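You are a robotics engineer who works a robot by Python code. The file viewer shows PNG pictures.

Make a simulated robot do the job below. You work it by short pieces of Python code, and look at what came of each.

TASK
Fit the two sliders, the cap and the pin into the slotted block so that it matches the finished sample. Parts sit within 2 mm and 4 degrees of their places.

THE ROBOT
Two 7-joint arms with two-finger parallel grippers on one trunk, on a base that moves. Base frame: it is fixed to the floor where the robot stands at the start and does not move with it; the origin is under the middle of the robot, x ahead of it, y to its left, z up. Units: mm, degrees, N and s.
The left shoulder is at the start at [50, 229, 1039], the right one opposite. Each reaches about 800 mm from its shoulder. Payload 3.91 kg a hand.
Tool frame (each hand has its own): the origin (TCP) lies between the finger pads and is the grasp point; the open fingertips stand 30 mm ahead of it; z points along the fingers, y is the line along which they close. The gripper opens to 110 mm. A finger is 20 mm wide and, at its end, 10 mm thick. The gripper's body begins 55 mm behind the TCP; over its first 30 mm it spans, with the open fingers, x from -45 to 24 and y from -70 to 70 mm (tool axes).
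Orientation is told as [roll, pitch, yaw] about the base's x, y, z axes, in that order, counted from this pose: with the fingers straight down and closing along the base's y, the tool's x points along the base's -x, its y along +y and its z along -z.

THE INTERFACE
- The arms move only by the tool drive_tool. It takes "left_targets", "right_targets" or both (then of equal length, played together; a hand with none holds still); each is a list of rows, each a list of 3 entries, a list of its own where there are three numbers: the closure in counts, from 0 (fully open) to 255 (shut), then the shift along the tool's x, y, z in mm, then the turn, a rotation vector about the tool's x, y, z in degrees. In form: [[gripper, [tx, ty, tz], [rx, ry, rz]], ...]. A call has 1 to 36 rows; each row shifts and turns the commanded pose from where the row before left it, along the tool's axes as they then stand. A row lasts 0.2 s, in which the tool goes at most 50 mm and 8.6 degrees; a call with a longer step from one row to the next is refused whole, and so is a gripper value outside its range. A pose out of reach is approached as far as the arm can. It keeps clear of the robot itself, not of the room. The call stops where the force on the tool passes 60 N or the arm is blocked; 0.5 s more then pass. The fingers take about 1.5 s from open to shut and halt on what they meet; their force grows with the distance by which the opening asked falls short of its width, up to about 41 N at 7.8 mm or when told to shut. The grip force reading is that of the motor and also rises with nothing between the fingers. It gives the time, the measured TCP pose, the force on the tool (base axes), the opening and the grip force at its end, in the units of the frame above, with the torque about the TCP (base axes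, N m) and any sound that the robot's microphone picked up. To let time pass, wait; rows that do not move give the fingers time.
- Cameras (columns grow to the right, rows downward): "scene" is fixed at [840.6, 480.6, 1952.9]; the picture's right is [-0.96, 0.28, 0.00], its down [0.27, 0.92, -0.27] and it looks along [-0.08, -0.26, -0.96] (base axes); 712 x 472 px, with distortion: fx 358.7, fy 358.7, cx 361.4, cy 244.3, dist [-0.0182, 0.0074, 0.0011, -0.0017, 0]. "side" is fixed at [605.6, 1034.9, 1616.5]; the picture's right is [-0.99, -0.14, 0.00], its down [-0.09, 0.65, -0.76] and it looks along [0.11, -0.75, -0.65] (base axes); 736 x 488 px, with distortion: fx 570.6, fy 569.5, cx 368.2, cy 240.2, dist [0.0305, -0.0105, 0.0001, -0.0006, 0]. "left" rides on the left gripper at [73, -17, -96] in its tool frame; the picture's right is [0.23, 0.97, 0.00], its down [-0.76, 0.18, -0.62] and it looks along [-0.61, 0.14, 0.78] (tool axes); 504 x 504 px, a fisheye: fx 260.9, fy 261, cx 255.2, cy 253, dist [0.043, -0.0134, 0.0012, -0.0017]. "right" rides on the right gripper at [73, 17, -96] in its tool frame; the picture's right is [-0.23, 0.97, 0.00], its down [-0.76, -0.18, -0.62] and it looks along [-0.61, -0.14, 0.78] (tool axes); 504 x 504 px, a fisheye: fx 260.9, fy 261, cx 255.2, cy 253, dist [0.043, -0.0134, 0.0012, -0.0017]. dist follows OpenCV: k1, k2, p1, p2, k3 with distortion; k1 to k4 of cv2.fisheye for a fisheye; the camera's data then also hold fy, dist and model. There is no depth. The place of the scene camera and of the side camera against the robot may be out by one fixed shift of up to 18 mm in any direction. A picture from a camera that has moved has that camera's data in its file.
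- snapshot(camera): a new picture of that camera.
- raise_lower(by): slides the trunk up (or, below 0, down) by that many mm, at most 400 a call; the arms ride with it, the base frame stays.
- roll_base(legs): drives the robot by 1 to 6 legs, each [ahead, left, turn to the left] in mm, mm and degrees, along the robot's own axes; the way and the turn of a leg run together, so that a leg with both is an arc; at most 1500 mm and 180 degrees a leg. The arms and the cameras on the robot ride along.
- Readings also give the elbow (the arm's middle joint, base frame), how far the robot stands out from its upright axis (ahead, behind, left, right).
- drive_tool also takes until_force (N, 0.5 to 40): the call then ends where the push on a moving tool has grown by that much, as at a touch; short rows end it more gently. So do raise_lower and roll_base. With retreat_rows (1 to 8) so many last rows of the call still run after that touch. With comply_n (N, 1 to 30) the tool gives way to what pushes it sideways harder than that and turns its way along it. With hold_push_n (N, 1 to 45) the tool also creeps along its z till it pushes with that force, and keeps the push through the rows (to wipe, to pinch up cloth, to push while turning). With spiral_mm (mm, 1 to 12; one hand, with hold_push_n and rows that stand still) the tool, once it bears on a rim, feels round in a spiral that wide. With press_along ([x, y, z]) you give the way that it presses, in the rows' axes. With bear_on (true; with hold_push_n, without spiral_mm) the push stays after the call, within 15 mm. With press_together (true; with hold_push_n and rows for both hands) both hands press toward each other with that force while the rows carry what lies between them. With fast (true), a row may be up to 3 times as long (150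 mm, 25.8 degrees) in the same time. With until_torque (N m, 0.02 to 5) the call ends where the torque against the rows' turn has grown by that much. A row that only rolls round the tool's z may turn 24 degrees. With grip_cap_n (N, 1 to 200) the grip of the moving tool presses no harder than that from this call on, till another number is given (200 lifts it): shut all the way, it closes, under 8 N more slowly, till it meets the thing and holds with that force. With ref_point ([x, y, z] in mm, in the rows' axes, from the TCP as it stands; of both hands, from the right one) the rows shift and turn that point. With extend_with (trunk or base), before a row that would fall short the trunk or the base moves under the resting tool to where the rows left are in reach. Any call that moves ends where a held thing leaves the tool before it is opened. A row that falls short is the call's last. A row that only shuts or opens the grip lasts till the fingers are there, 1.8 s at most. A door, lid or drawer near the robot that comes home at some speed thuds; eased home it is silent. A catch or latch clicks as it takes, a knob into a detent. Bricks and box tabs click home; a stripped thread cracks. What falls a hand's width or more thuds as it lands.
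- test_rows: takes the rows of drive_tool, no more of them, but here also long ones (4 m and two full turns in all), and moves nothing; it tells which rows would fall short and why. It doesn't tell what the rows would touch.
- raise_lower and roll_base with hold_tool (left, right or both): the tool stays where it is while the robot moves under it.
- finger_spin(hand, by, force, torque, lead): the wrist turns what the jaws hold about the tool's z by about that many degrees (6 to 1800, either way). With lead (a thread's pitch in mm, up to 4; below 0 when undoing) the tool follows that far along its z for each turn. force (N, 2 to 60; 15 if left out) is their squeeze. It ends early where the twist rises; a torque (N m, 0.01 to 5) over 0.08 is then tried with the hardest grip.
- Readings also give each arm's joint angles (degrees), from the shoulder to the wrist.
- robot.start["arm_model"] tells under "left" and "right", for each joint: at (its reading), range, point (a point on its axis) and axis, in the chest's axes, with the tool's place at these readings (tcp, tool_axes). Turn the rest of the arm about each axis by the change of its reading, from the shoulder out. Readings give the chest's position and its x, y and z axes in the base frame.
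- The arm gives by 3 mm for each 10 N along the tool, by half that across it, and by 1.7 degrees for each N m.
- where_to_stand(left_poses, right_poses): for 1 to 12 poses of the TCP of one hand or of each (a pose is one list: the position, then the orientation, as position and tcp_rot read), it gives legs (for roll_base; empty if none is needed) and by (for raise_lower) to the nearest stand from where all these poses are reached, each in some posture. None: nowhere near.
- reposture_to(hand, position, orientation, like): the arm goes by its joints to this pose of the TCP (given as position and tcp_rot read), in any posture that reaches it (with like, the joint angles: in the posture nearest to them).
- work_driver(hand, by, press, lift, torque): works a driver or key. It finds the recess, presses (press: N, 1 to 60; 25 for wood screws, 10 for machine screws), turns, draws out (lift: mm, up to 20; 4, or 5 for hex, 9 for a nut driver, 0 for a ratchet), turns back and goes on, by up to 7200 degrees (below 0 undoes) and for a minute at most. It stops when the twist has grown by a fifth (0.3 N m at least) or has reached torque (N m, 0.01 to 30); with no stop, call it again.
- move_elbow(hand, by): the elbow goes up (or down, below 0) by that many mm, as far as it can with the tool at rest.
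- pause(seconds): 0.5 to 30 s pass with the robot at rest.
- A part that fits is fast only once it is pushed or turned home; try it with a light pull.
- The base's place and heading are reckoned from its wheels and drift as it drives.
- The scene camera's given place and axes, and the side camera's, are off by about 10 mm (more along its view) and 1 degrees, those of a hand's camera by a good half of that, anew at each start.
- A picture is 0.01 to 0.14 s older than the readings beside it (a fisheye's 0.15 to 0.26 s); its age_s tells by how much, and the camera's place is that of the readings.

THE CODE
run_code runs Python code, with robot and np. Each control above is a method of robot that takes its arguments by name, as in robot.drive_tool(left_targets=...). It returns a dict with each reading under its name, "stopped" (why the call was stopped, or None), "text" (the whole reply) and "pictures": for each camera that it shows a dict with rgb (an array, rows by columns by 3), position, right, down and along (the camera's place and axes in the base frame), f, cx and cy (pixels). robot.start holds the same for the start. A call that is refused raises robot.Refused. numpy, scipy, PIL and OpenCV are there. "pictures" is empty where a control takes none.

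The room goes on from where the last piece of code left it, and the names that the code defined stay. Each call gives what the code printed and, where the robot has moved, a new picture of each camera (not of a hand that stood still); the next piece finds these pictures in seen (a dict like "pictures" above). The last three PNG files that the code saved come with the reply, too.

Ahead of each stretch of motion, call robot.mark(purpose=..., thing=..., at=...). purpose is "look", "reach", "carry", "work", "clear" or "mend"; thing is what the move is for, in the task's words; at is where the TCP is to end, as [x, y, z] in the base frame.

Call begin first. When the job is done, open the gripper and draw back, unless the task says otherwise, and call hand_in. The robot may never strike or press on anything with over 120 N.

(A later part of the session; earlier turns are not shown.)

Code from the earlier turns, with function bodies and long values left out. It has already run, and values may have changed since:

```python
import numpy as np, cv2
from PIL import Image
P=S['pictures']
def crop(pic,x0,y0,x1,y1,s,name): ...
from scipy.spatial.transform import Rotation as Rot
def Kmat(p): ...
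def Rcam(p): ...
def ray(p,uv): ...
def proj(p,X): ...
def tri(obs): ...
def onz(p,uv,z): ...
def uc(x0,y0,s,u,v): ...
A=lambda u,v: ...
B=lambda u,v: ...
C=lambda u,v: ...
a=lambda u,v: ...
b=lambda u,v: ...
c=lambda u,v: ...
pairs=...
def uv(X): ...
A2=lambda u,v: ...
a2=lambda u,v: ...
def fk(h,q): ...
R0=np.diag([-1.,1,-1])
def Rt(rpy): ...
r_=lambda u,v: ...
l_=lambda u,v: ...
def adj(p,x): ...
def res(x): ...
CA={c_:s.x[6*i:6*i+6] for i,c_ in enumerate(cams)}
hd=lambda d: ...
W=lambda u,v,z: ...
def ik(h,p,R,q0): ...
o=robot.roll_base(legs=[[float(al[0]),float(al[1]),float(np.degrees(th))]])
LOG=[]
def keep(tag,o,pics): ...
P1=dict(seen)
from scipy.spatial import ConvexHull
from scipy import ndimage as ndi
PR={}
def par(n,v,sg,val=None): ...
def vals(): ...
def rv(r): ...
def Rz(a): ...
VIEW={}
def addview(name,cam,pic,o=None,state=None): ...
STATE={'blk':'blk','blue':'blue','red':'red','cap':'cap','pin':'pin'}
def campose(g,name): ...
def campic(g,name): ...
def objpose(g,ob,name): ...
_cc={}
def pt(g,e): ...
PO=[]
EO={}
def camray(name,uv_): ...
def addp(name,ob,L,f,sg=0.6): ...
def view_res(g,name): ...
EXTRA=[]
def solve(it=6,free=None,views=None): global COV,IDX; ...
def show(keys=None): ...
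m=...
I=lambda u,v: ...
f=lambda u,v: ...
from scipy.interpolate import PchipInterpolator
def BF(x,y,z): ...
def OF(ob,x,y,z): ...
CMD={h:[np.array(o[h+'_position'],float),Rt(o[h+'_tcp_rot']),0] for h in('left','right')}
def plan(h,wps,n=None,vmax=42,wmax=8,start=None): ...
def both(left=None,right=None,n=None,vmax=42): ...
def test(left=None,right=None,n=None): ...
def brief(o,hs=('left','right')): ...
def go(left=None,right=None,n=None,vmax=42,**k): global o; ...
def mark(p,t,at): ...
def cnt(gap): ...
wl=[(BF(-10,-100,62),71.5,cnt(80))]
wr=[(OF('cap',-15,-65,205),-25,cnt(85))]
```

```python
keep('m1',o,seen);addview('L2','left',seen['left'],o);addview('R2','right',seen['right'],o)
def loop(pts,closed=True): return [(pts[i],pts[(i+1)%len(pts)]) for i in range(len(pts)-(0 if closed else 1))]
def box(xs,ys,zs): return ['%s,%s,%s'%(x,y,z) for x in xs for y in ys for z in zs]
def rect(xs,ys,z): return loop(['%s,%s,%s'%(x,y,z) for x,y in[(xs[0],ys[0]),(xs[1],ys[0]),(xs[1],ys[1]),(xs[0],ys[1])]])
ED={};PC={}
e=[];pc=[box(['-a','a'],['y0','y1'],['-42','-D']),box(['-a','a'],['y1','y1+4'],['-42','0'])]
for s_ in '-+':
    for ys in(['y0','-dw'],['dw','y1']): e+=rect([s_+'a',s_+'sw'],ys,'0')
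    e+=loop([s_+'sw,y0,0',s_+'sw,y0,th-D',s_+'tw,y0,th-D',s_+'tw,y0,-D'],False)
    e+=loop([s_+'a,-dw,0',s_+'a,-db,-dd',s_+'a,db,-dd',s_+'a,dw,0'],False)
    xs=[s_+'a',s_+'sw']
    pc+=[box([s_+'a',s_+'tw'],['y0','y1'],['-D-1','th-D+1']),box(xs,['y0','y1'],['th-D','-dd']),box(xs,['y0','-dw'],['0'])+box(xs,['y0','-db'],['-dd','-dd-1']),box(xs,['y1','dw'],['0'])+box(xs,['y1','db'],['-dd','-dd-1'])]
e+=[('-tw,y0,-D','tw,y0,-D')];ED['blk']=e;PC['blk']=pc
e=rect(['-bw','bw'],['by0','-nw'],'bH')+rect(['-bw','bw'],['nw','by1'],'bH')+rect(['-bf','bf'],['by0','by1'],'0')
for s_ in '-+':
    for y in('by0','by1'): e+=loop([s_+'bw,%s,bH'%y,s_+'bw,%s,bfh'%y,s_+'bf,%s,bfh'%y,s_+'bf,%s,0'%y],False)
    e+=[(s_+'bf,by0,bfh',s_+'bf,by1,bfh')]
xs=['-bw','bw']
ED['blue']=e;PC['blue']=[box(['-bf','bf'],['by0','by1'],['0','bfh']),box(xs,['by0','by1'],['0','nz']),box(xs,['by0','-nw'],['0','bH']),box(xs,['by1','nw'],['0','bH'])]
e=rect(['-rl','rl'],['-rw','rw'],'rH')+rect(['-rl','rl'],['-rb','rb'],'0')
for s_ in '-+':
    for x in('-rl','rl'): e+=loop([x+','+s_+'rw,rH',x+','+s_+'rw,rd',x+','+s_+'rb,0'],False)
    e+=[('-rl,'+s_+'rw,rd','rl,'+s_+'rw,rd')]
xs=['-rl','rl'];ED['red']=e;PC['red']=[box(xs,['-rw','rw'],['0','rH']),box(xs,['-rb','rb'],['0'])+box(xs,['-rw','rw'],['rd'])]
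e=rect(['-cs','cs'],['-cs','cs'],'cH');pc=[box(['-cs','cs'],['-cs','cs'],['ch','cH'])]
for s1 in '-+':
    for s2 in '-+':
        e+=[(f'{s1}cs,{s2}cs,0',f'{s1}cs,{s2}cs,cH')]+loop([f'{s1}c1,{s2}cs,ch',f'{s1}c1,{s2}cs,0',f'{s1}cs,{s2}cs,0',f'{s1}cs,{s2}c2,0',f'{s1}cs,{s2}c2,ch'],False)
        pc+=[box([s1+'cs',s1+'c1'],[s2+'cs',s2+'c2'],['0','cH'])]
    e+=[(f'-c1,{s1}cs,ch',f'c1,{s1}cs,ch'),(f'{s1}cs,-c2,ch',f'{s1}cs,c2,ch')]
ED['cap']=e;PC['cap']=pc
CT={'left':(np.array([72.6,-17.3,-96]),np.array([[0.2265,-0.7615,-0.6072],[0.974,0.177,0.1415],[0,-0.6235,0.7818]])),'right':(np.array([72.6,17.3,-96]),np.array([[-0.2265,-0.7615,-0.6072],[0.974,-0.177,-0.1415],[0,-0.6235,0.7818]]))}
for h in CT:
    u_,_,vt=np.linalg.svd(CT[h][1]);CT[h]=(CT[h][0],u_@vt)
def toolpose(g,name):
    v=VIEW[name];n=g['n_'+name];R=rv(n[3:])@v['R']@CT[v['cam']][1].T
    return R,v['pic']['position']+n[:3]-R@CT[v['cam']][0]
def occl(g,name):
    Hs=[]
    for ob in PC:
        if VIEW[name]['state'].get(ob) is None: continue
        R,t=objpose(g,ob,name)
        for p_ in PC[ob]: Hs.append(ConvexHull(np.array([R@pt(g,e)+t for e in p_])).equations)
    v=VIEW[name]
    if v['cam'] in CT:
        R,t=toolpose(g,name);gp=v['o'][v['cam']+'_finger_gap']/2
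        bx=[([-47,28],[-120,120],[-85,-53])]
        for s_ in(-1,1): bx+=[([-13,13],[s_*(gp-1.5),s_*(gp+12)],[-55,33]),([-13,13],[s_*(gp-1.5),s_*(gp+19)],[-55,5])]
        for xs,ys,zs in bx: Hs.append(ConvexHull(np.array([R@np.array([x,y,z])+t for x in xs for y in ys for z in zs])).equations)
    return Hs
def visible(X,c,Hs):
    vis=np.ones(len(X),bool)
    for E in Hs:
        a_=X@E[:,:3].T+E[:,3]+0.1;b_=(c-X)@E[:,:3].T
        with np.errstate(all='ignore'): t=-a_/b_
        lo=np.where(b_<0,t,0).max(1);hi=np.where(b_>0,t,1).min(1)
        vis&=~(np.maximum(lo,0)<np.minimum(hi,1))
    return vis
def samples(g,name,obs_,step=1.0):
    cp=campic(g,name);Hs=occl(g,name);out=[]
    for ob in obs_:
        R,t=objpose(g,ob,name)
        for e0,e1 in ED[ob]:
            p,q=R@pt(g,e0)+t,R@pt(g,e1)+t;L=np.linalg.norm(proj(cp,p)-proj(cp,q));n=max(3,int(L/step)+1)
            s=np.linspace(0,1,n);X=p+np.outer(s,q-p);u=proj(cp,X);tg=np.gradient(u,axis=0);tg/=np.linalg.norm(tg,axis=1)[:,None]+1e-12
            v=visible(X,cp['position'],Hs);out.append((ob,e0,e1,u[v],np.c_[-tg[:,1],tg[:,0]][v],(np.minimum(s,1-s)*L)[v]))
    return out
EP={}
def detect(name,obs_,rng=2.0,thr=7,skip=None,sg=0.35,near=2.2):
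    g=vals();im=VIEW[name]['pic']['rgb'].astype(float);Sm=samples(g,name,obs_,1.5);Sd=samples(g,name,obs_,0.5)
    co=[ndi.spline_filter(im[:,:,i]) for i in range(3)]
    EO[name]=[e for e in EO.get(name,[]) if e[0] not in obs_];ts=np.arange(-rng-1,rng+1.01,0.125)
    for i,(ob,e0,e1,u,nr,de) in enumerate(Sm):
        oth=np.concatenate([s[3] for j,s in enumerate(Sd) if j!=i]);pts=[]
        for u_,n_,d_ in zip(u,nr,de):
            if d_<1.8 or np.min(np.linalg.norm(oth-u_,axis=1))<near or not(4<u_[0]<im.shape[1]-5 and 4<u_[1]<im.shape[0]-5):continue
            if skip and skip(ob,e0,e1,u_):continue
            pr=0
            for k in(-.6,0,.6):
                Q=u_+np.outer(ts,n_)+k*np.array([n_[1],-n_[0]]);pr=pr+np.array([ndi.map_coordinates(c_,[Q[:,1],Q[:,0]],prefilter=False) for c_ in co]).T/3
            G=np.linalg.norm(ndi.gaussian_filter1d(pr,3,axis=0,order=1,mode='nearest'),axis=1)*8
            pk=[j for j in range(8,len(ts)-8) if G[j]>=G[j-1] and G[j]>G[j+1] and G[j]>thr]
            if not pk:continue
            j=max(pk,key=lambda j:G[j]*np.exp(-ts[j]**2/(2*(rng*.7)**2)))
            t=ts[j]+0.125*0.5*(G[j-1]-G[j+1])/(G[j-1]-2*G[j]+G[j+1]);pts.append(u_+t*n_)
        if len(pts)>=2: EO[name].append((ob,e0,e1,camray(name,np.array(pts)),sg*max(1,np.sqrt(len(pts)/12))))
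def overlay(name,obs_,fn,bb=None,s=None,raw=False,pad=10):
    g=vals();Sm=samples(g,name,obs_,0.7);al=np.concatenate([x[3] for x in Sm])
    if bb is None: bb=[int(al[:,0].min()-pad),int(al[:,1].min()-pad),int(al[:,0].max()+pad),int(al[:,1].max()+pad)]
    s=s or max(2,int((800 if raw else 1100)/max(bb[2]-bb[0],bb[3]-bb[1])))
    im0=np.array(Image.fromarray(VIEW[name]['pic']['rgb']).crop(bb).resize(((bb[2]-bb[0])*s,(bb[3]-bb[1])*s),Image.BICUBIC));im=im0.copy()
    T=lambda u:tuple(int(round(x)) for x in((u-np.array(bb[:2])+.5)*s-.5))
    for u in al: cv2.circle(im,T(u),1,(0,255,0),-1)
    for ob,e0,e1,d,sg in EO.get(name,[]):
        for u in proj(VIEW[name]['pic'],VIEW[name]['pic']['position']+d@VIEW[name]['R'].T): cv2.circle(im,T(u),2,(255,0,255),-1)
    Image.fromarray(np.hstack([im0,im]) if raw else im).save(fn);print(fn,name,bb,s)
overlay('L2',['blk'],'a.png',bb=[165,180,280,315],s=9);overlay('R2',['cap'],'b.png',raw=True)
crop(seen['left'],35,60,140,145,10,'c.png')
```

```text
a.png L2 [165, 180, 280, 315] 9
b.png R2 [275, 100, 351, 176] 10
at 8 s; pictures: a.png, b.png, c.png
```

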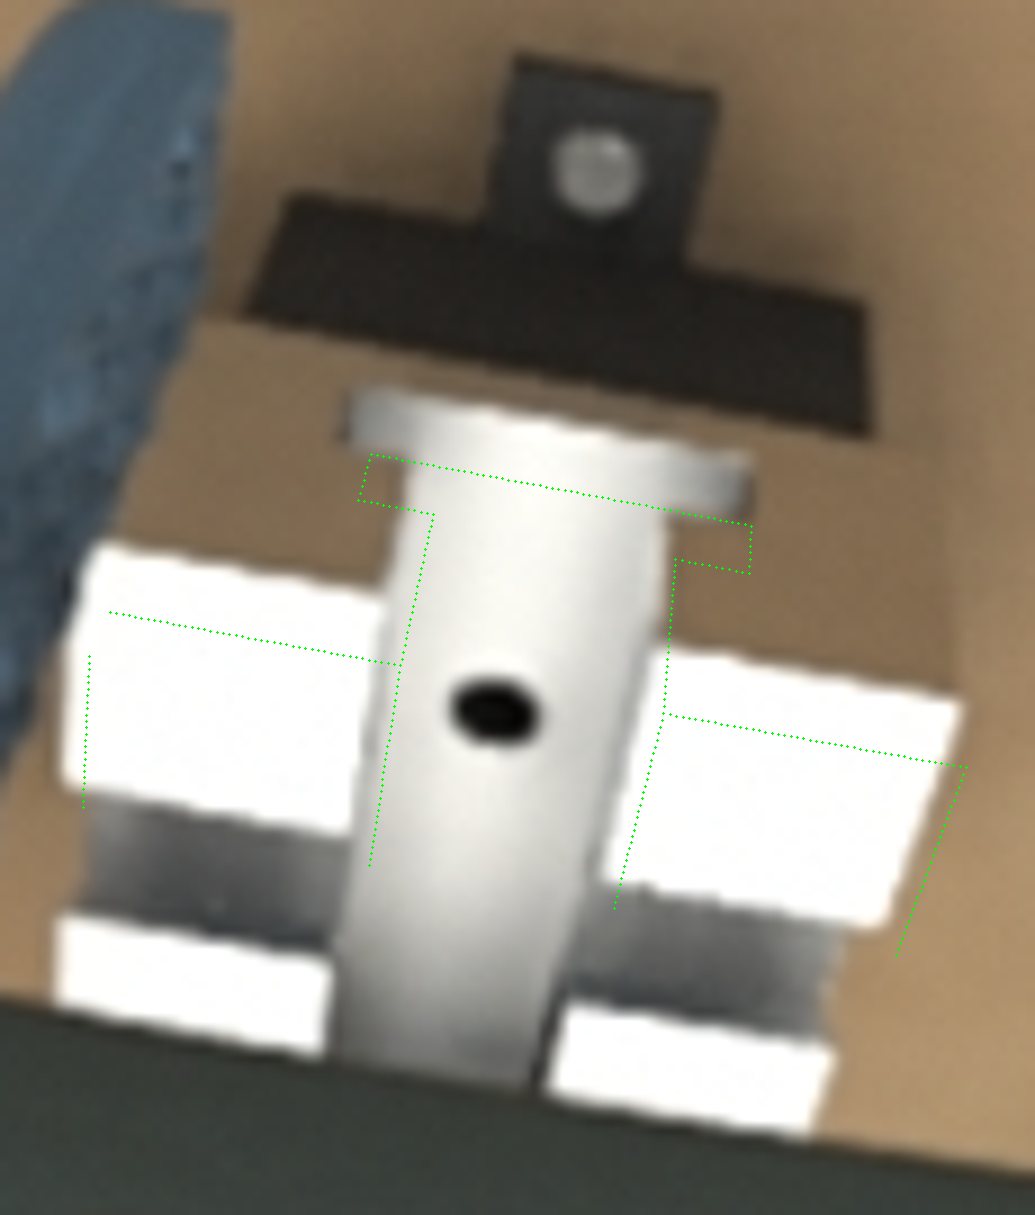

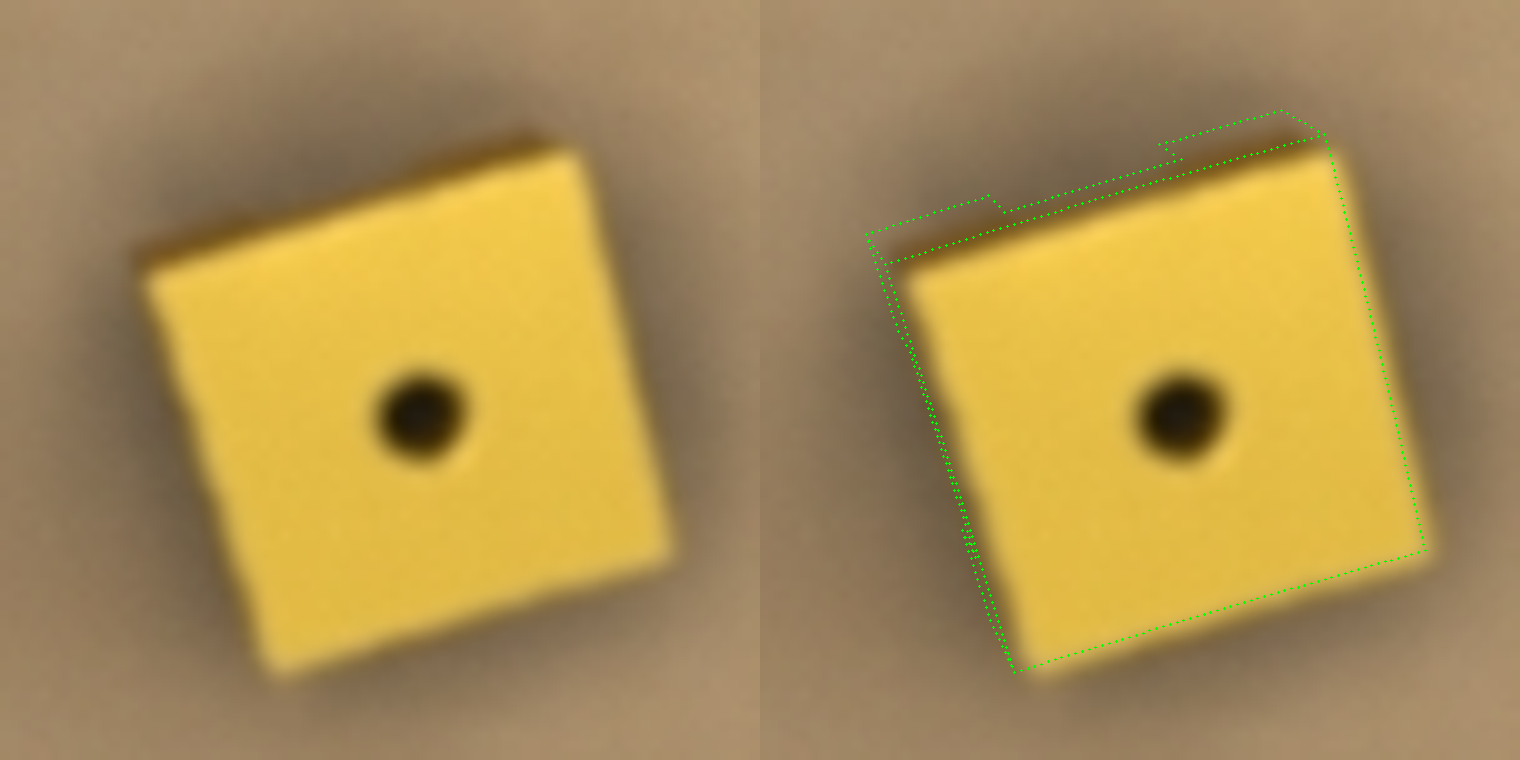

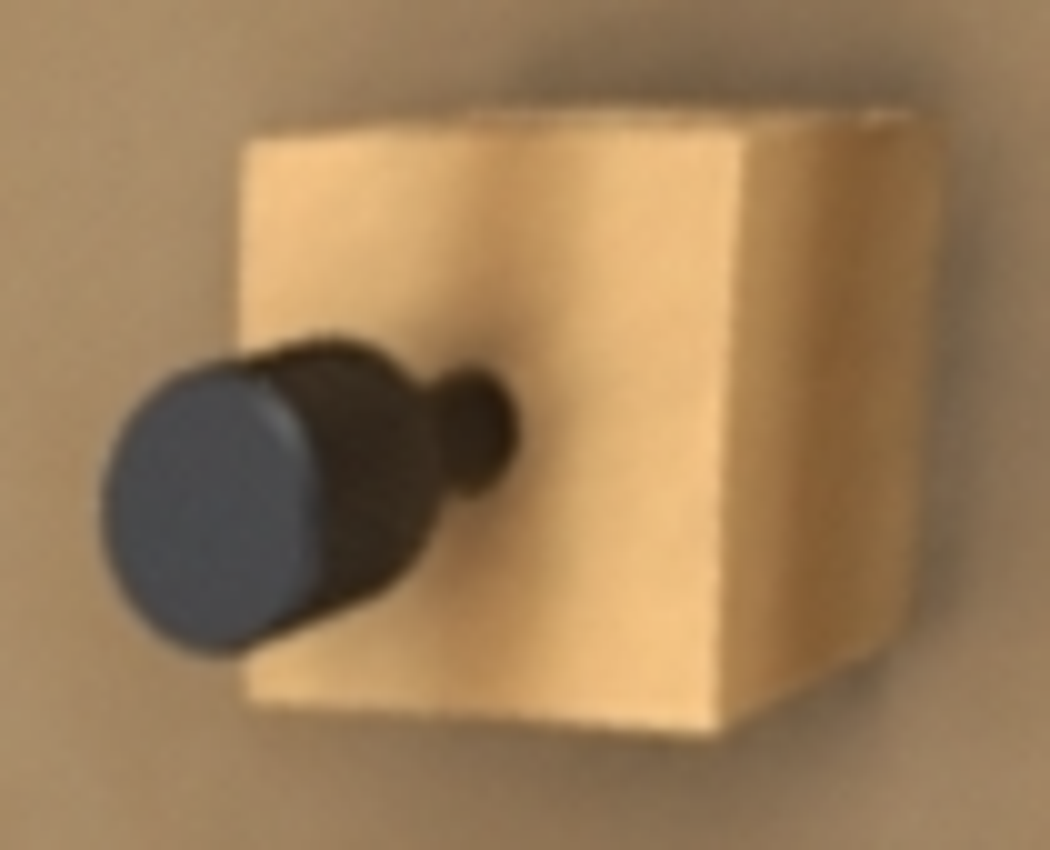

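```python
f=lambda u,v:uc(165,180,9,u,v)
addp('L2','blk',{'a,y0,0':(93,541),'sw,y0,0':(388,598),'-sw,y0,0':(660,645),'-a,y0,0':(965,703),'a,-dw,0':(60,786),'-a,-dw,0':(886,930),'-sw,-dw,0':(603,880),'sw,dw,0':(333,962),'a,dw,0':(56,912),'-sw,dw,0':(567,1002),'-a,dw,0':(837,1050)},f,1)
addp('L2','blk',{'0,0,-D':(495,711)},f,.2)
addp('R2','cap',{'0,0,cH':(422,417)},lambda u,v:uc(275,100,10,u,v),.2)
par('hs',25,2);par('hh',40,3);par('pin',[908.5,230.6,-18],[20,20,5])
f=lambda u,v:uc(35,60,10,u,v)
addp('L2','pin',{'0,0,pz':(210,512),'hs,-hs,hh':(243,143),'-hs,-hs,hh':(743,127),'-hs,hs,hh':(720,738),'hs,hs,hh':(245,698)},f)
addp('L1','pin',{'-hs,-hs,hh':(827,645),'-hs,hs,hh':(982,672),'hs,hs,hh':(968,800),'hs,-hs,hh':(822,775)},lambda u,v:uc(20,115,6,u,v))
ED['pin']=rect(['-hs','hs'],['-hs','hs'],'hh');PC['pin']=[box(['-hs','hs'],['-hs','hs'],['0','hh']),box(['-pr','pr'],['-pr','pr'],['pz-ph','pz']),box(['-5','5'],['-5','5'],['0','pz'])]
BODY={'left':np.array([[0,255],[68,268],[160,289],[250,304],[350,318],[450,326],[504,326]]),'right':np.array([[0,335],[62,333],[160,329],[250,319],[380,299],[470,278],[504,270]])}
def occl(g,name):
    Hs=[]
    for ob in PC:
        if VIEW[name]['state'].get(ob) is None: continue
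        R,t=objpose(g,ob,name)
        for p_ in PC[ob]: Hs.append(ConvexHull(np.array([R@pt(g,e)+t for e in p_])).equations)
    v=VIEW[name]
    if v['cam'] in CT:
        R,t=toolpose(g,name);gp=v['o'][v['cam']+'_finger_gap']/2;bx=[]
        for s_ in(-1,1): bx+=[([-13,13],[s_*(gp-1.5),s_*(gp+12)],[-55,33]),([-13,13],[s_*(gp-1.5),s_*(gp+19)],[-55,5])]
        for xs,ys,zs in bx: Hs.append(ConvexHull(np.array([R@np.array([x,y,z])+t for x in xs for y in ys for z in zs])).equations)
    return Hs
def samples(g,name,obs_,step=1.0):
    cp=campic(g,name);Hs=occl(g,name);out=[];cam=VIEW[name]['cam']
    for ob in obs_:
        R,t=objpose(g,ob,name)
        for e0,e1 in ED[ob]:
            p,q=R@pt(g,e0)+t,R@pt(g,e1)+t;L=np.linalg.norm(proj(cp,p)-proj(cp,q));n=max(3,int(L/step)+1)
            s=np.linspace(0,1,n);X=p+np.outer(s,q-p);u=proj(cp,X);tg=np.gradient(u,axis=0);tg/=np.linalg.norm(tg,axis=1)[:,None]+1e-12
            v=visible(X,cp['position'],Hs)
            if cam in BODY: v&=(u[:,1]<np.interp(u[:,0],*BODY[cam].T)-2)&(u.min(1)>0)&(u.max(1)<503)&(np.hypot(u[:,0]-255,u[:,1]-253)<295)
            out.append((ob,e0,e1,u[v],np.c_[-tg[:,1],tg[:,0]][v],(np.minimum(s,1-s)*L)[v]))
    return out
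print(solve())
VO={'L1':['blk','blue','red','cap','pin'],'R1':['blk','blue','red','cap'],'L2':['blk','pin'],'R2':['cap'],'sd0':['blk','blue','red','cap','pin'],'sc0':['blue','red','cap','pin']}
for k in range(2):
    for n,ob in VO.items(): detect(n,ob)
    print(solve(4))
show()
overlay('L2',['blk'],'a.png',raw=True);overlay('L1',['blk'],'b.png',raw=True);overlay('sd0',['blk'],'c.png',raw=True)
```

```text
{'sc0': (69, 0.26), 'sd0': (66, 0.29), 'L1': (108, 0.42), 'R1': (117, 0.43), 'L2': (51, 0.42), 'R2': (3, 0.07)}
{'sc0': (141, 0.31), 'sd0': (402, 0.44), 'L1': (451, 0.52), 'R1': (478, 0.57), 'L2': (368, 0.57), 'R2': (75, 0.41)}
{'sc0': (130, 0.31), 'sd0': (404, 0.44), 'L1': (456, 0.52), 'R1': (478, 0.56), 'L2': (368, 0.47), 'R2': (75, 0.4)}
blk [820.74 392.04 -18.33] [0.58 0.52 0.14]
blue [707.4   15.21  17.27] [1.02 1.12 0.18]
red [792.48 128.97  16.61] [0.85 0.87 0.27]
cap [ 849.67 -117.8   -17.25] [1.28 1.15 0.27]
pin [913.3  226.99 -18.48] [0.78 0.74 0.23]
scene [-1.15 -2.98 -3.39 -0.2  -0.52 -0.9 ] [7.18 5.03 4.76 0.29 0.39 0.15]
side [16.19 -2.49  8.11 -0.41  0.2  -0.19] [1.94 1.73 3.51 0.09 0.09 0.13]
left [-3.81  4.11  4.01 -0.1   0.22 -0.38] [0.71 1.81 2.2  0.09 0.12 0.12]
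right [-1.05  3.71  6.88  0.48  0.37 -0.42] [1.1  1.95 2.28 0.14 0.14 0.14]
n_L1 [-0.04 -0.05 -0.06  0.02  0.01  0.01] [0.4  0.4  0.37 0.07 0.07 0.06]
n_R1 [ 0.17  0.14 -0.18  0.04 -0.01  0.03] [0.39 0.39 0.39 0.08 0.07 0.08]
n_L2 [ 0.    0.1   0.07  0.01 -0.03  0.01] [0.4  0.4  0.37 0.07 0.07 0.06]
n_R2 [-0.14 -0.17  0.17 -0.03  0.03 -0.01] [0.39 0.39 0.39 0.08 0.08 0.08]
zt 851.45(2.93)  a 40.09(0.11)  y0 -38.14(0.12)  y1 62.28(0.19)  sw 11.95(0.05)  dw 8.83(0.05)  D 32.11(0.18)  tw 19.32(0.71)  th 11.29(0.31)  dd 12.12(0.32)  db 15.00(3.00)  bh 80.30(0.54)  by0 -37.97(0.28)  by1 61.78(0.29)  bw 11.44(0.08)  bH 39.79(0.34)  bf 19.91(0.17)  bfh 7.54(2.09)  nw 8.59(0.15)  nz 20.00(3.00)  nb 15.00(3.00)  rl 39.73(0.24)  rw 8.74(0.14)  rH 20.55(0.47)  rb 15.16(0.39)  rd 11.58(0.51)  cs 24.19(0.11)  cH 17.27(0.57)  c1 12.50(3.00)  c2 10.00(3.00)  ch 8.32(0.74)  pr 10.00(3.00)  pz 74.29(0.79)  ph 16.00(3.00)  hs 25.06(0.09)  hh 39.38(0.51)  
a.png L2 [160, 212, 281, 312] 6
b.png L1 [208, 155, 302, 234] 8
c.png sd0 [250, 267, 344, 343] 8
at 8 s; pictures: a.png, b.png, c.png
```

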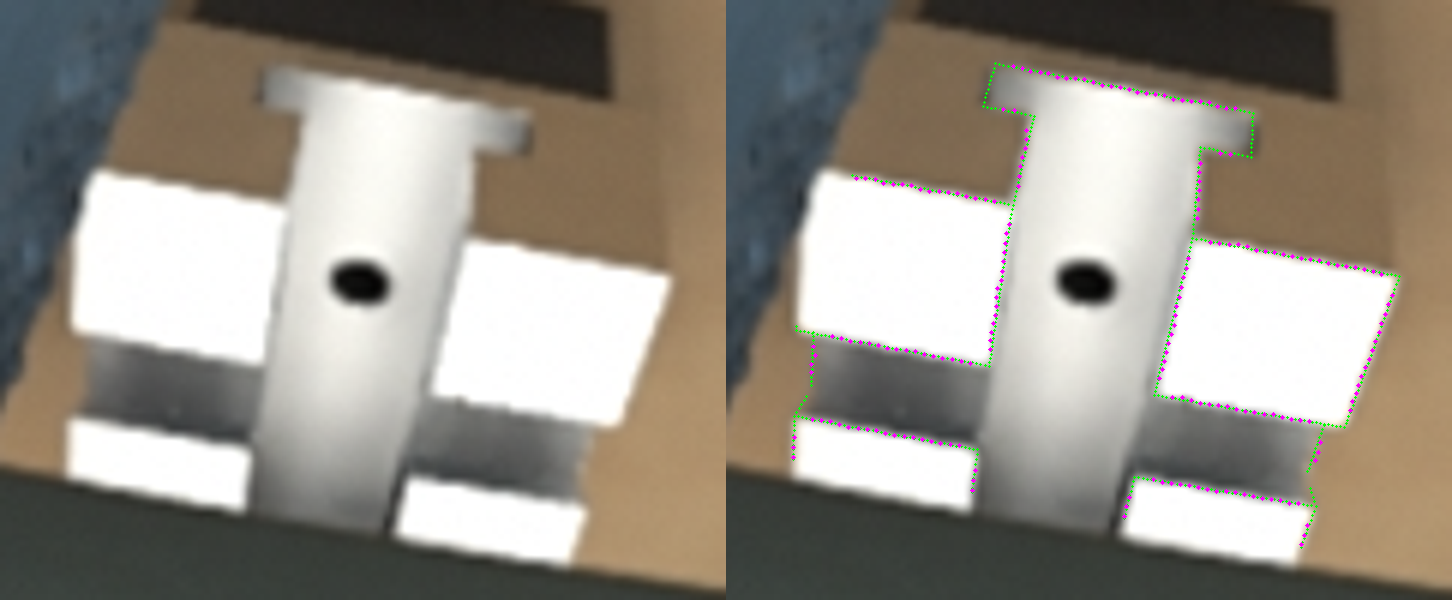

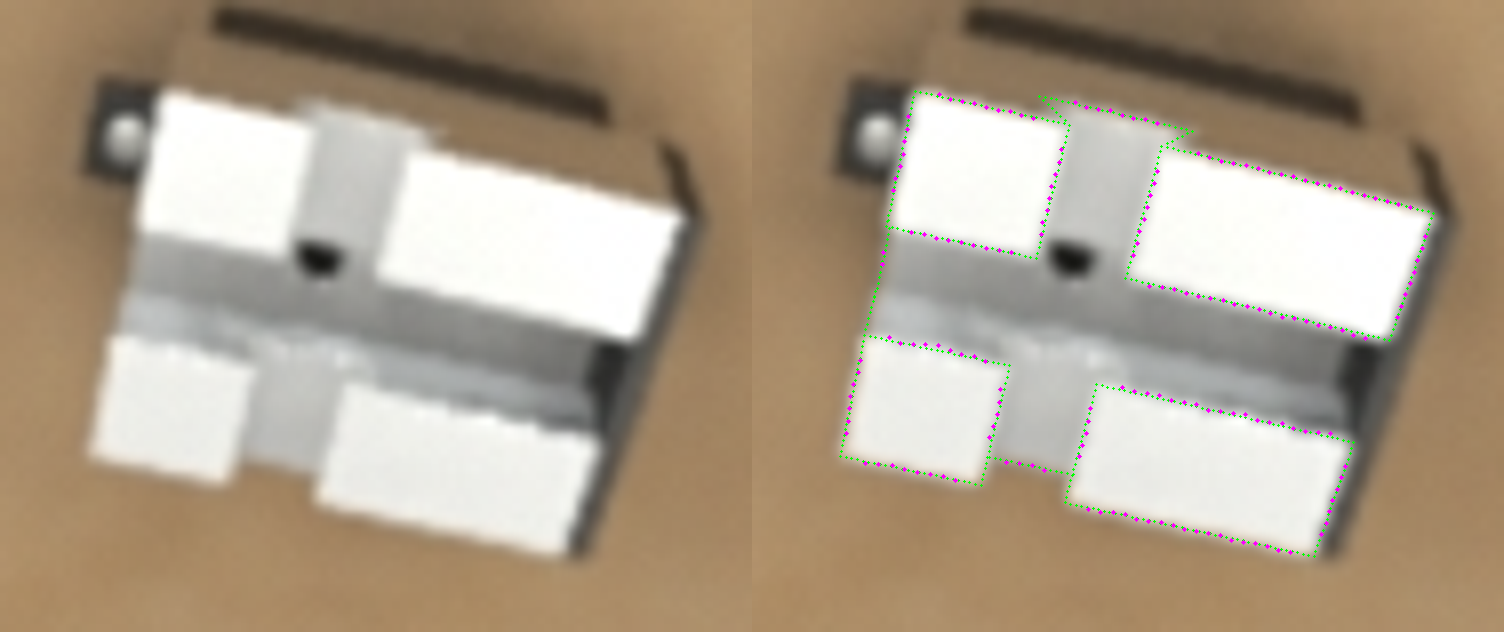

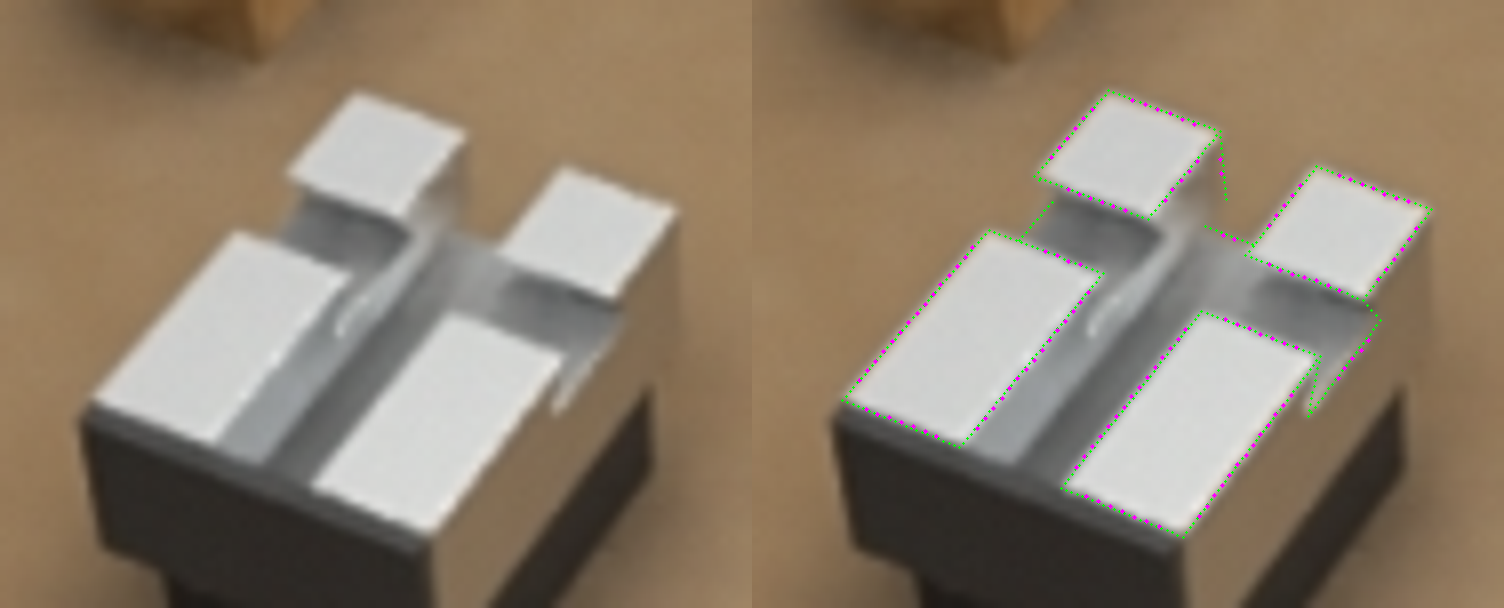

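```python
def ftips(name,s=12,w=30):
    g=vals();v=VIEW[name];cp=campic(g,name);R,t=toolpose(g,name);gp=v['o'][v['cam']+'_finger_gap']/2;ims=[]
    for s_ in(-1,1):
        c0=proj(cp,R@np.array([0,s_*gp,15])+t).astype(int);bb=[c0[0]-w,c0[1]-w-8,c0[0]+w,c0[1]+w+8]
        im=np.array(Image.fromarray(v['pic']['rgb']).crop(bb).resize((2*w*s,(2*w+16)*s),Image.BICUBIC))
        L=[[x,s_*gp,z] for x in(-10,10) for z in np.arange(-30,30.1,2)]+[[x,s_*gp,30] for x in range(-10,11,2)]+[[10,s_*(gp+y),30] for y in range(0,11,2)]
        for u in proj(cp,np.array(L)@R.T+t): cv2.circle(im,tuple(int(round(x)) for x in((u-np.array(bb[:2])+.5)*s-.5)),2,(0,255,0),-1)
        ims.append(im);print(name,bb)
    return Image.fromarray(np.hstack(ims))
ftips('L1').save('a.png');ftips('L2').save('b.png');ftips('R2').save('c.png')
```

```text
L1 [np.int64(124), np.int64(163), np.int64(184), np.int64(239)]
L1 [np.int64(329), np.int64(205), np.int64(389), np.int64(281)]
L2 [np.int64(154), np.int64(169), np.int64(214), np.int64(245)]
L2 [np.int64(304), np.int64(200), np.int64(364), np.int64(276)]
R2 [np.int64(145), np.int64(203), np.int64(205), np.int64(279)]
R2 [np.int64(311), np.int64(171), np.int64(371), np.int64(247)]
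at 8 s; pictures: a.png, b.png, c.png
```

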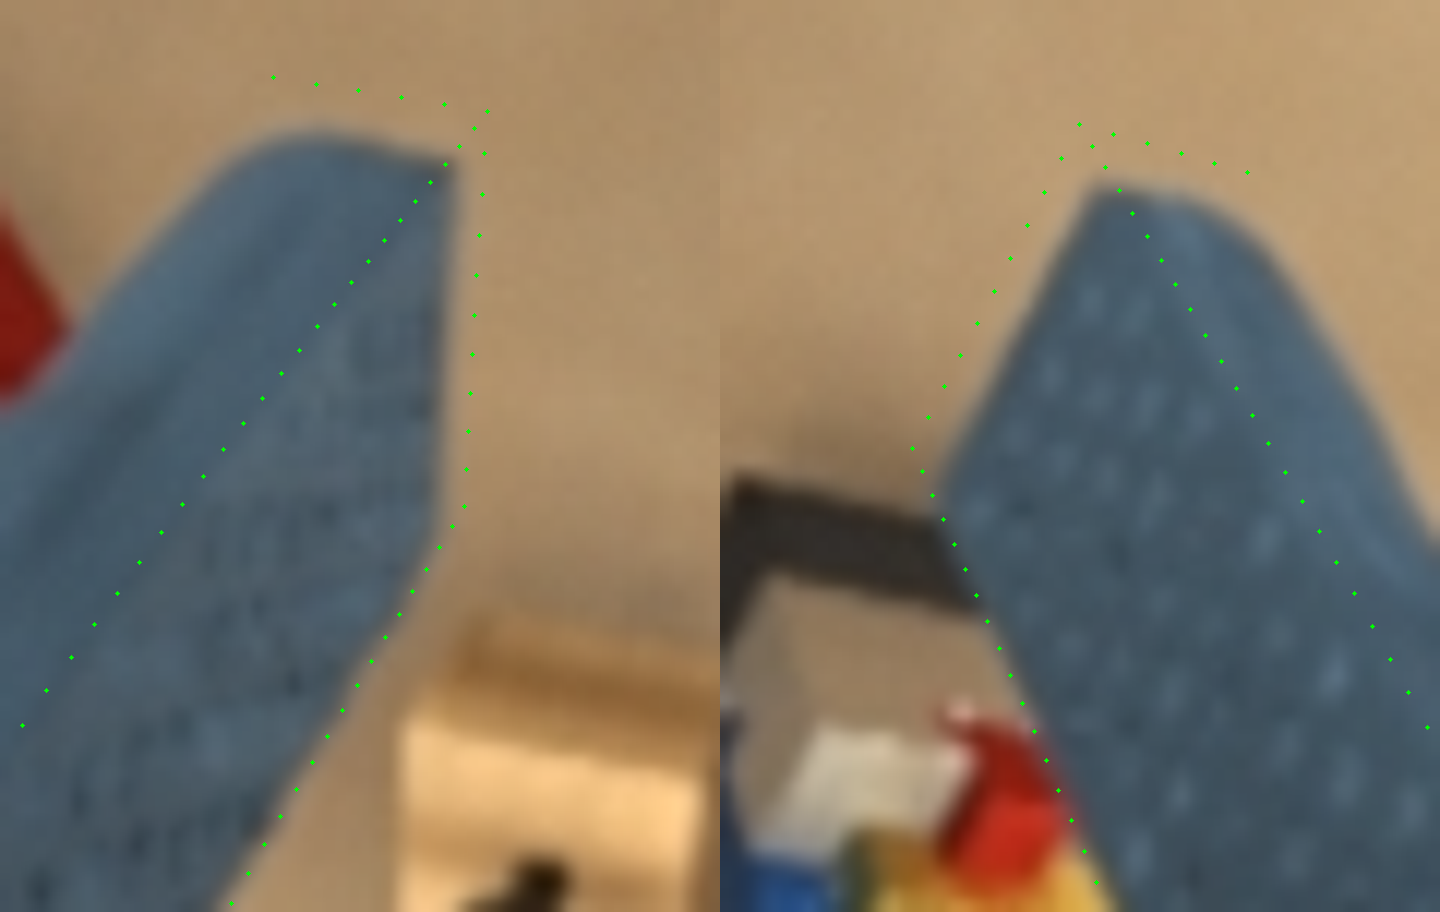

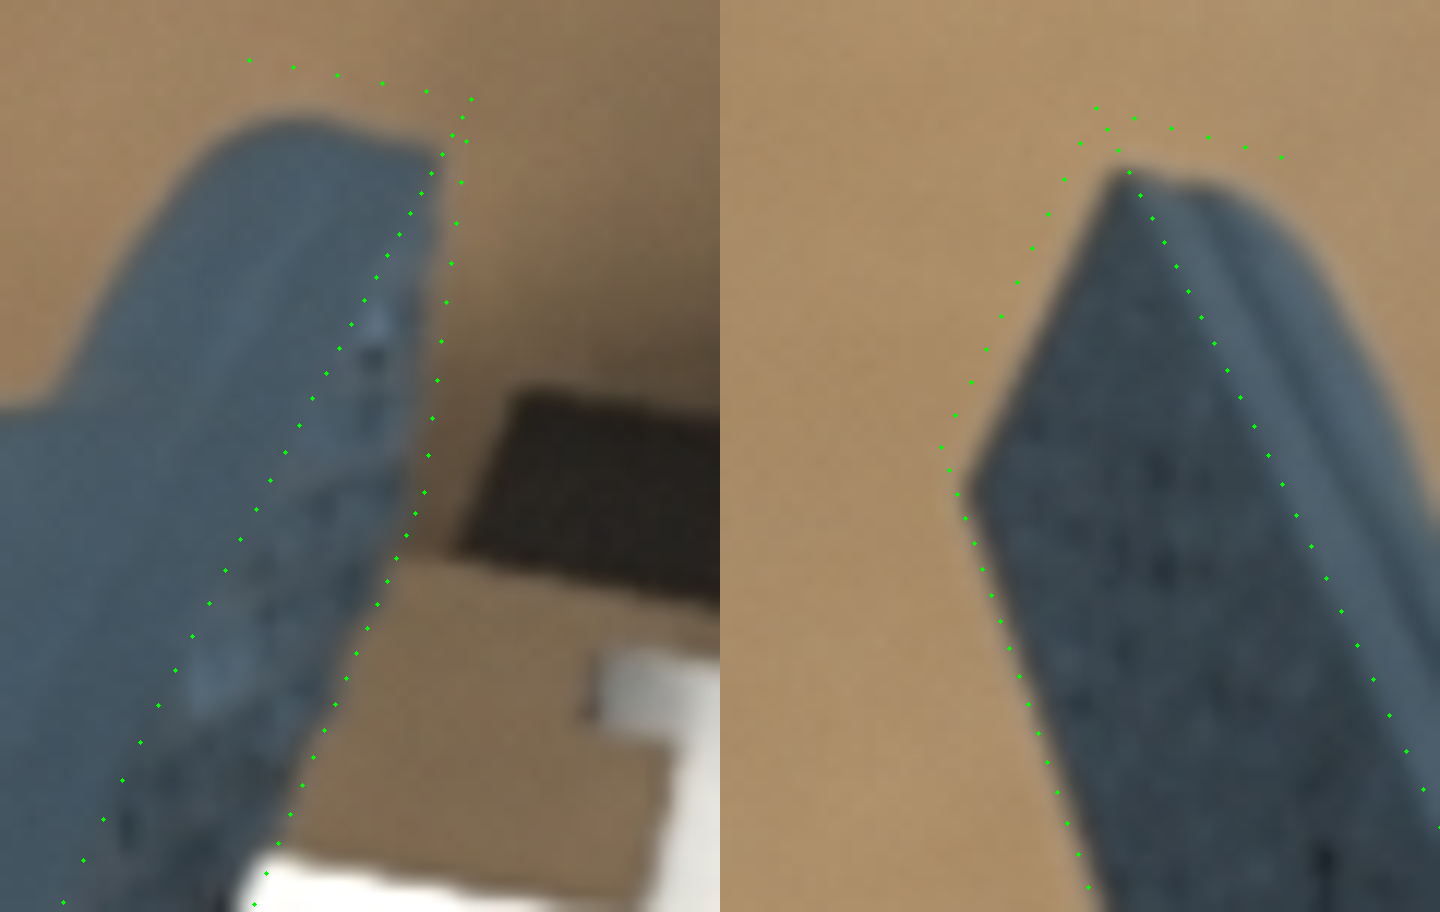

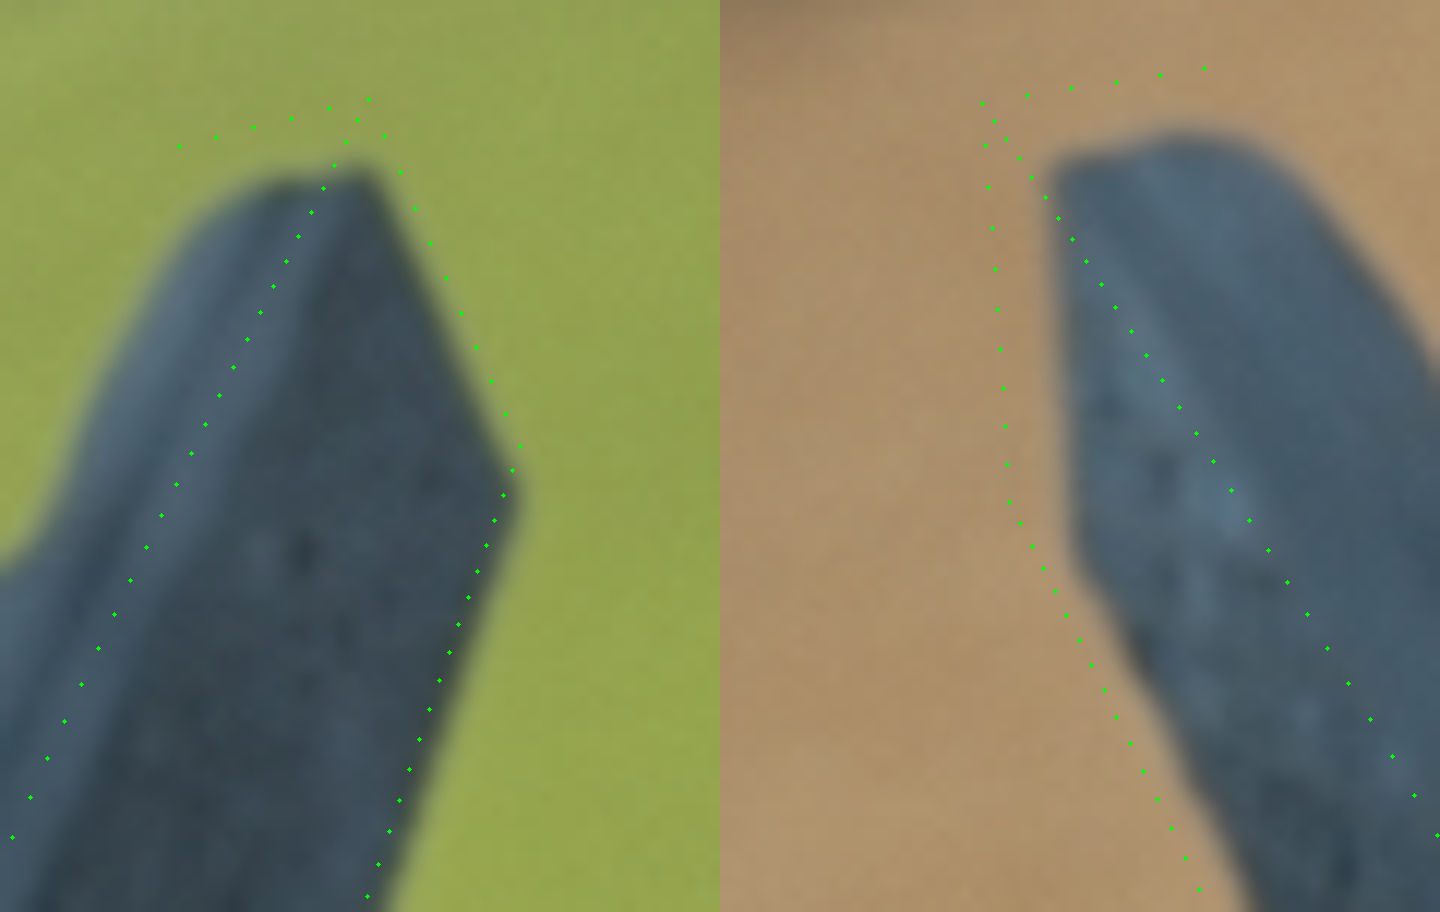

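```python
par('fw',10,.6);par('ft',30,.1);par('go',0,.3);par('tl',[0,0],.3);par('tr',[0,0],.3)
def fpose(s_):
    def f(g,name):
        R,t=toolpose(g,name);d=g['t'+VIEW[name]['cam'][0]];return R,t+R@np.array([d[0],d[1]+s_*(g['g_'+name]/2+g['go']),0])
    return f
FA,FB=fpose(-1),fpose(1)
ED['fa']=ED['fb']=[('fw,0,ft','-fw,0,ft'),('-fw,0,ft','-fw,0,-10')]
def addf(name):
    v=VIEW[name];par('g_'+name,v['o'][v['cam']+'_finger_gap'],.15);v['state']['fa']=FA;v['state']['fb']=FB
def detf(name,rng=2):
    global occl
    oc=occl;occl=lambda g,n:[]
    try: detect(name,['fa','fb'],rng=rng)
    finally: occl=oc
for n in['L1','L2','R1','R2']:addf(n)
addp('L1','fa',{'fw,0,ft':(460,156),'-fw,0,ft':(437,535)},lambda u,v:uc(124,163,12,u,v))
addp('L1','fb',{'fw,0,ft':(1095,180),'-fw,0,ft':(933,497)},lambda u,v:uc(329,205,12,u-720,v))
addp('L2','fa',{'fw,0,ft':(444,147),'-fw,0,ft':(402,520)},lambda u,v:uc(154,169,12,u,v))
addp('L2','fb',{'fw,0,ft':(1113,163),'-fw,0,ft':(960,492)},lambda u,v:uc(304,200,12,u-720,v))
addp('R2','fa',{'fw,0,ft':(373,157),'-fw,0,ft':(529,495)},lambda u,v:uc(145,203,12,u,v))
addp('R2','fb',{'fw,0,ft':(1047,160),'-fw,0,ft':(1072,555)},lambda u,v:uc(311,171,12,u-720,v))
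solve(3)
for n in['L1','L2','R1','R2']:detf(n)
print(solve(4));show()
overlay('sd0',['blue','red'],'a.png',raw=True);overlay('sd0',['cap'],'b.png',raw=True)
```

```text
{'sc0': (130, 0.3), 'sd0': (404, 0.44), 'L1': (566, 0.51), 'R1': (576, 0.58), 'L2': (477, 0.48), 'R2': (187, 0.35)}
blk [820.36 391.91 -18.3 ] [0.43 0.41 0.08]
blue [706.92  14.71  17.3 ] [0.48 0.55 0.14]
red [792.14 128.45  16.62] [0.52 0.51 0.24]
cap [ 849.4  -118.52  -17.24] [0.66 0.63 0.24]
pin [913.22 226.6  -18.41] [0.57 0.43 0.2 ]
scene [-1.43 -4.37 -4.93 -0.12 -0.52 -0.9 ] [7.19 4.87 3.86 0.28 0.39 0.1 ]
side [15.17 -1.72  6.05 -0.38  0.2  -0.16] [1.43 1.36 2.12 0.08 0.09 0.07]
left [-4.01  1.67  6.09 -0.09  0.32 -0.41] [0.33 0.32 0.51 0.08 0.08 0.04]
right [-2.51  0.8   9.63  0.41  0.44 -0.39] [0.37 0.37 0.51 0.11 0.1  0.04]
n_L1 [-0.11 -0.25 -0.07 -0.01  0.01 -0.05] [0.36 0.36 0.35 0.06 0.07 0.06]
n_R1 [ 0.2   0.26  0.03  0.07 -0.01  0.03] [0.34 0.35 0.32 0.06 0.07 0.06]
n_L2 [-0.17  0.19 -0.2   0.02 -0.   -0.  ] [0.35 0.35 0.34 0.07 0.06 0.06]
n_R2 [ 0.07 -0.18  0.23 -0.03 -0.02 -0.01] [0.36 0.38 0.39 0.08 0.07 0.08]
tl [-0.02 -0.01] [0.27 0.26]
tr [-0.11  0.12] [0.28 0.28]
zt 847.47(0.88)  a 40.17(0.08)  y0 -38.22(0.10)  y1 62.42(0.16)  sw 11.97(0.04)  dw 8.84(0.05)  D 32.20(0.17)  tw 19.35(0.71)  th 11.32(0.31)  dd 12.15(0.32)  db 15.00(3.00)  bh 80.42(0.48)  by0 -37.98(0.27)  by1 61.77(0.25)  bw 11.45(0.08)  bH 39.95(0.34)  bf 19.93(0.16)  bfh 7.33(2.10)  nw 8.59(0.15)  nz 20.00(3.00)  nb 15.00(3.00)  rl 39.79(0.23)  rw 8.75(0.14)  rH 20.52(0.46)  rb 15.22(0.39)  rd 11.52(0.50)  cs 24.23(0.10)  cH 17.25(0.51)  c1 12.50(3.00)  c2 10.00(3.00)  ch 8.28(0.70)  pr 10.00(3.00)  pz 74.37(0.77)  ph 16.00(3.00)  hs 25.10(0.08)  hh 39.34(0.49)  fw 9.66(0.09)  ft 30.00(0.10)  go 0.41(0.18)  g_L1 110.01(0.13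)  g_L2 79.08(0.11)  g_R1 109.81(0.12)  g_R2 85.46(0.11)  
a.png sd0 [317, 174, 417, 254] 8
b.png sd0 [316, 148, 364, 188] 16
at 8 s; pictures: a.png, b.png
```

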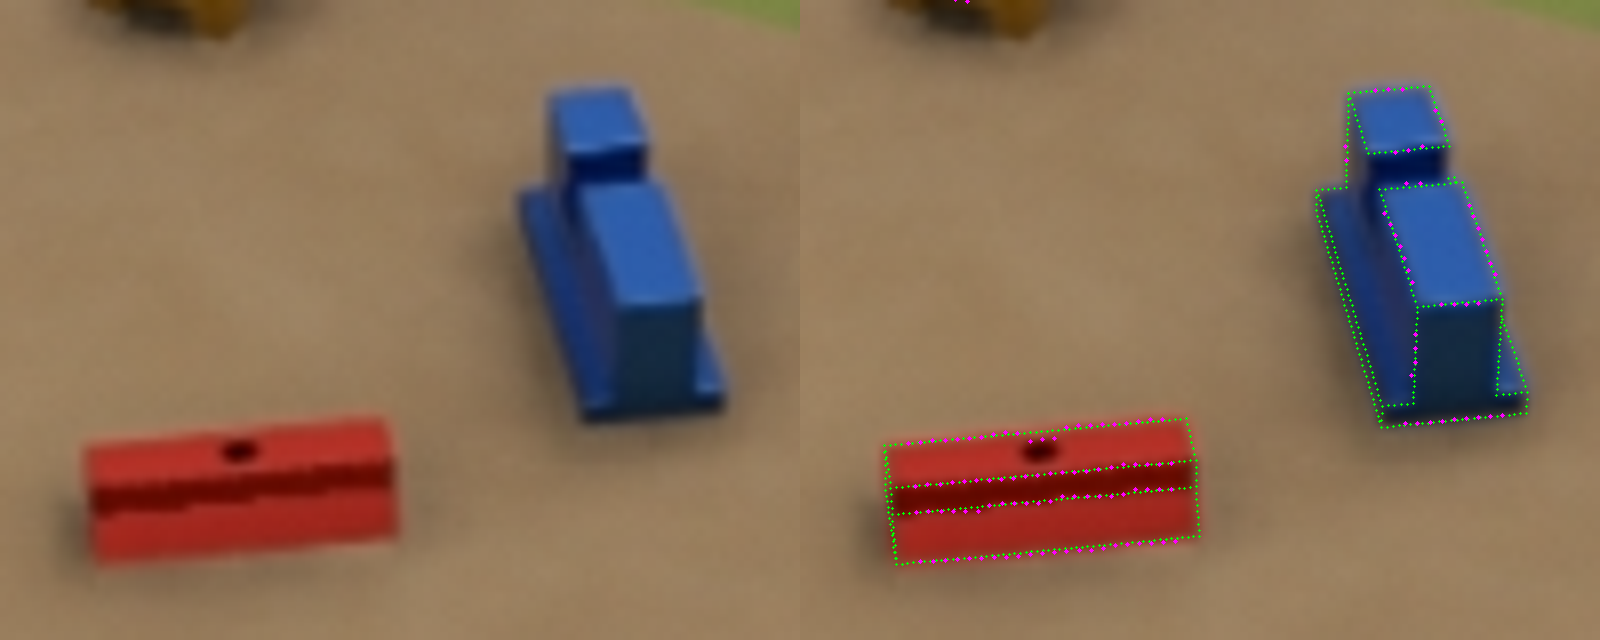

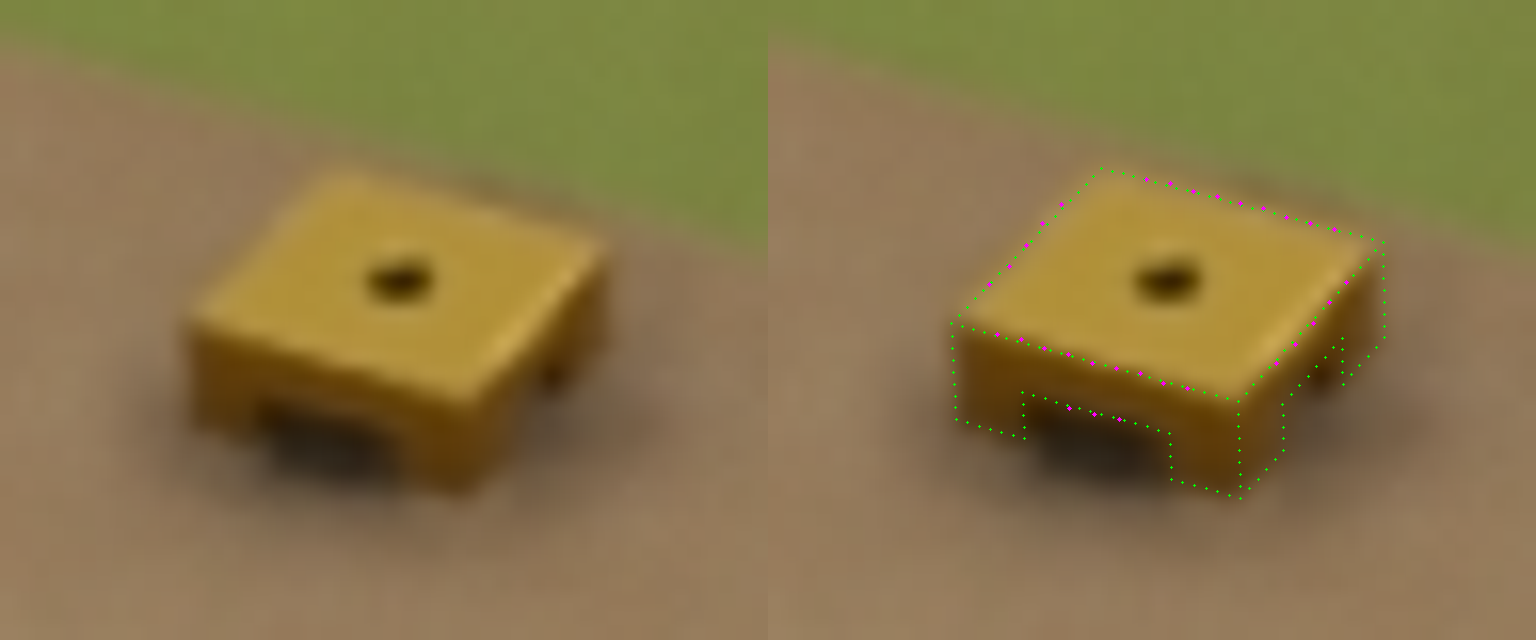

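```python
g=vals()
go([(OF('blue',0,21,95),g['blue'][2]+90,cnt(55))])
```

```text
aim left [700.68  34.76 942.47]
t 10.5 stopped None chest z 1038.6
left [700.8, 34.9, 943.7] [-0.3, -0.1, 107.3] F [-0.1, 0.1, -0.5] T [-0.02, -0.01, 0.01] gap 56.1 0.2 [105.2, -23.7, -90.9, 50.4, -75.1, 93.6, 19.6]
left joints allow a turn about the tool's z of: [190.0, -150.0]
at 10 s; pictures: scene, left, side
```

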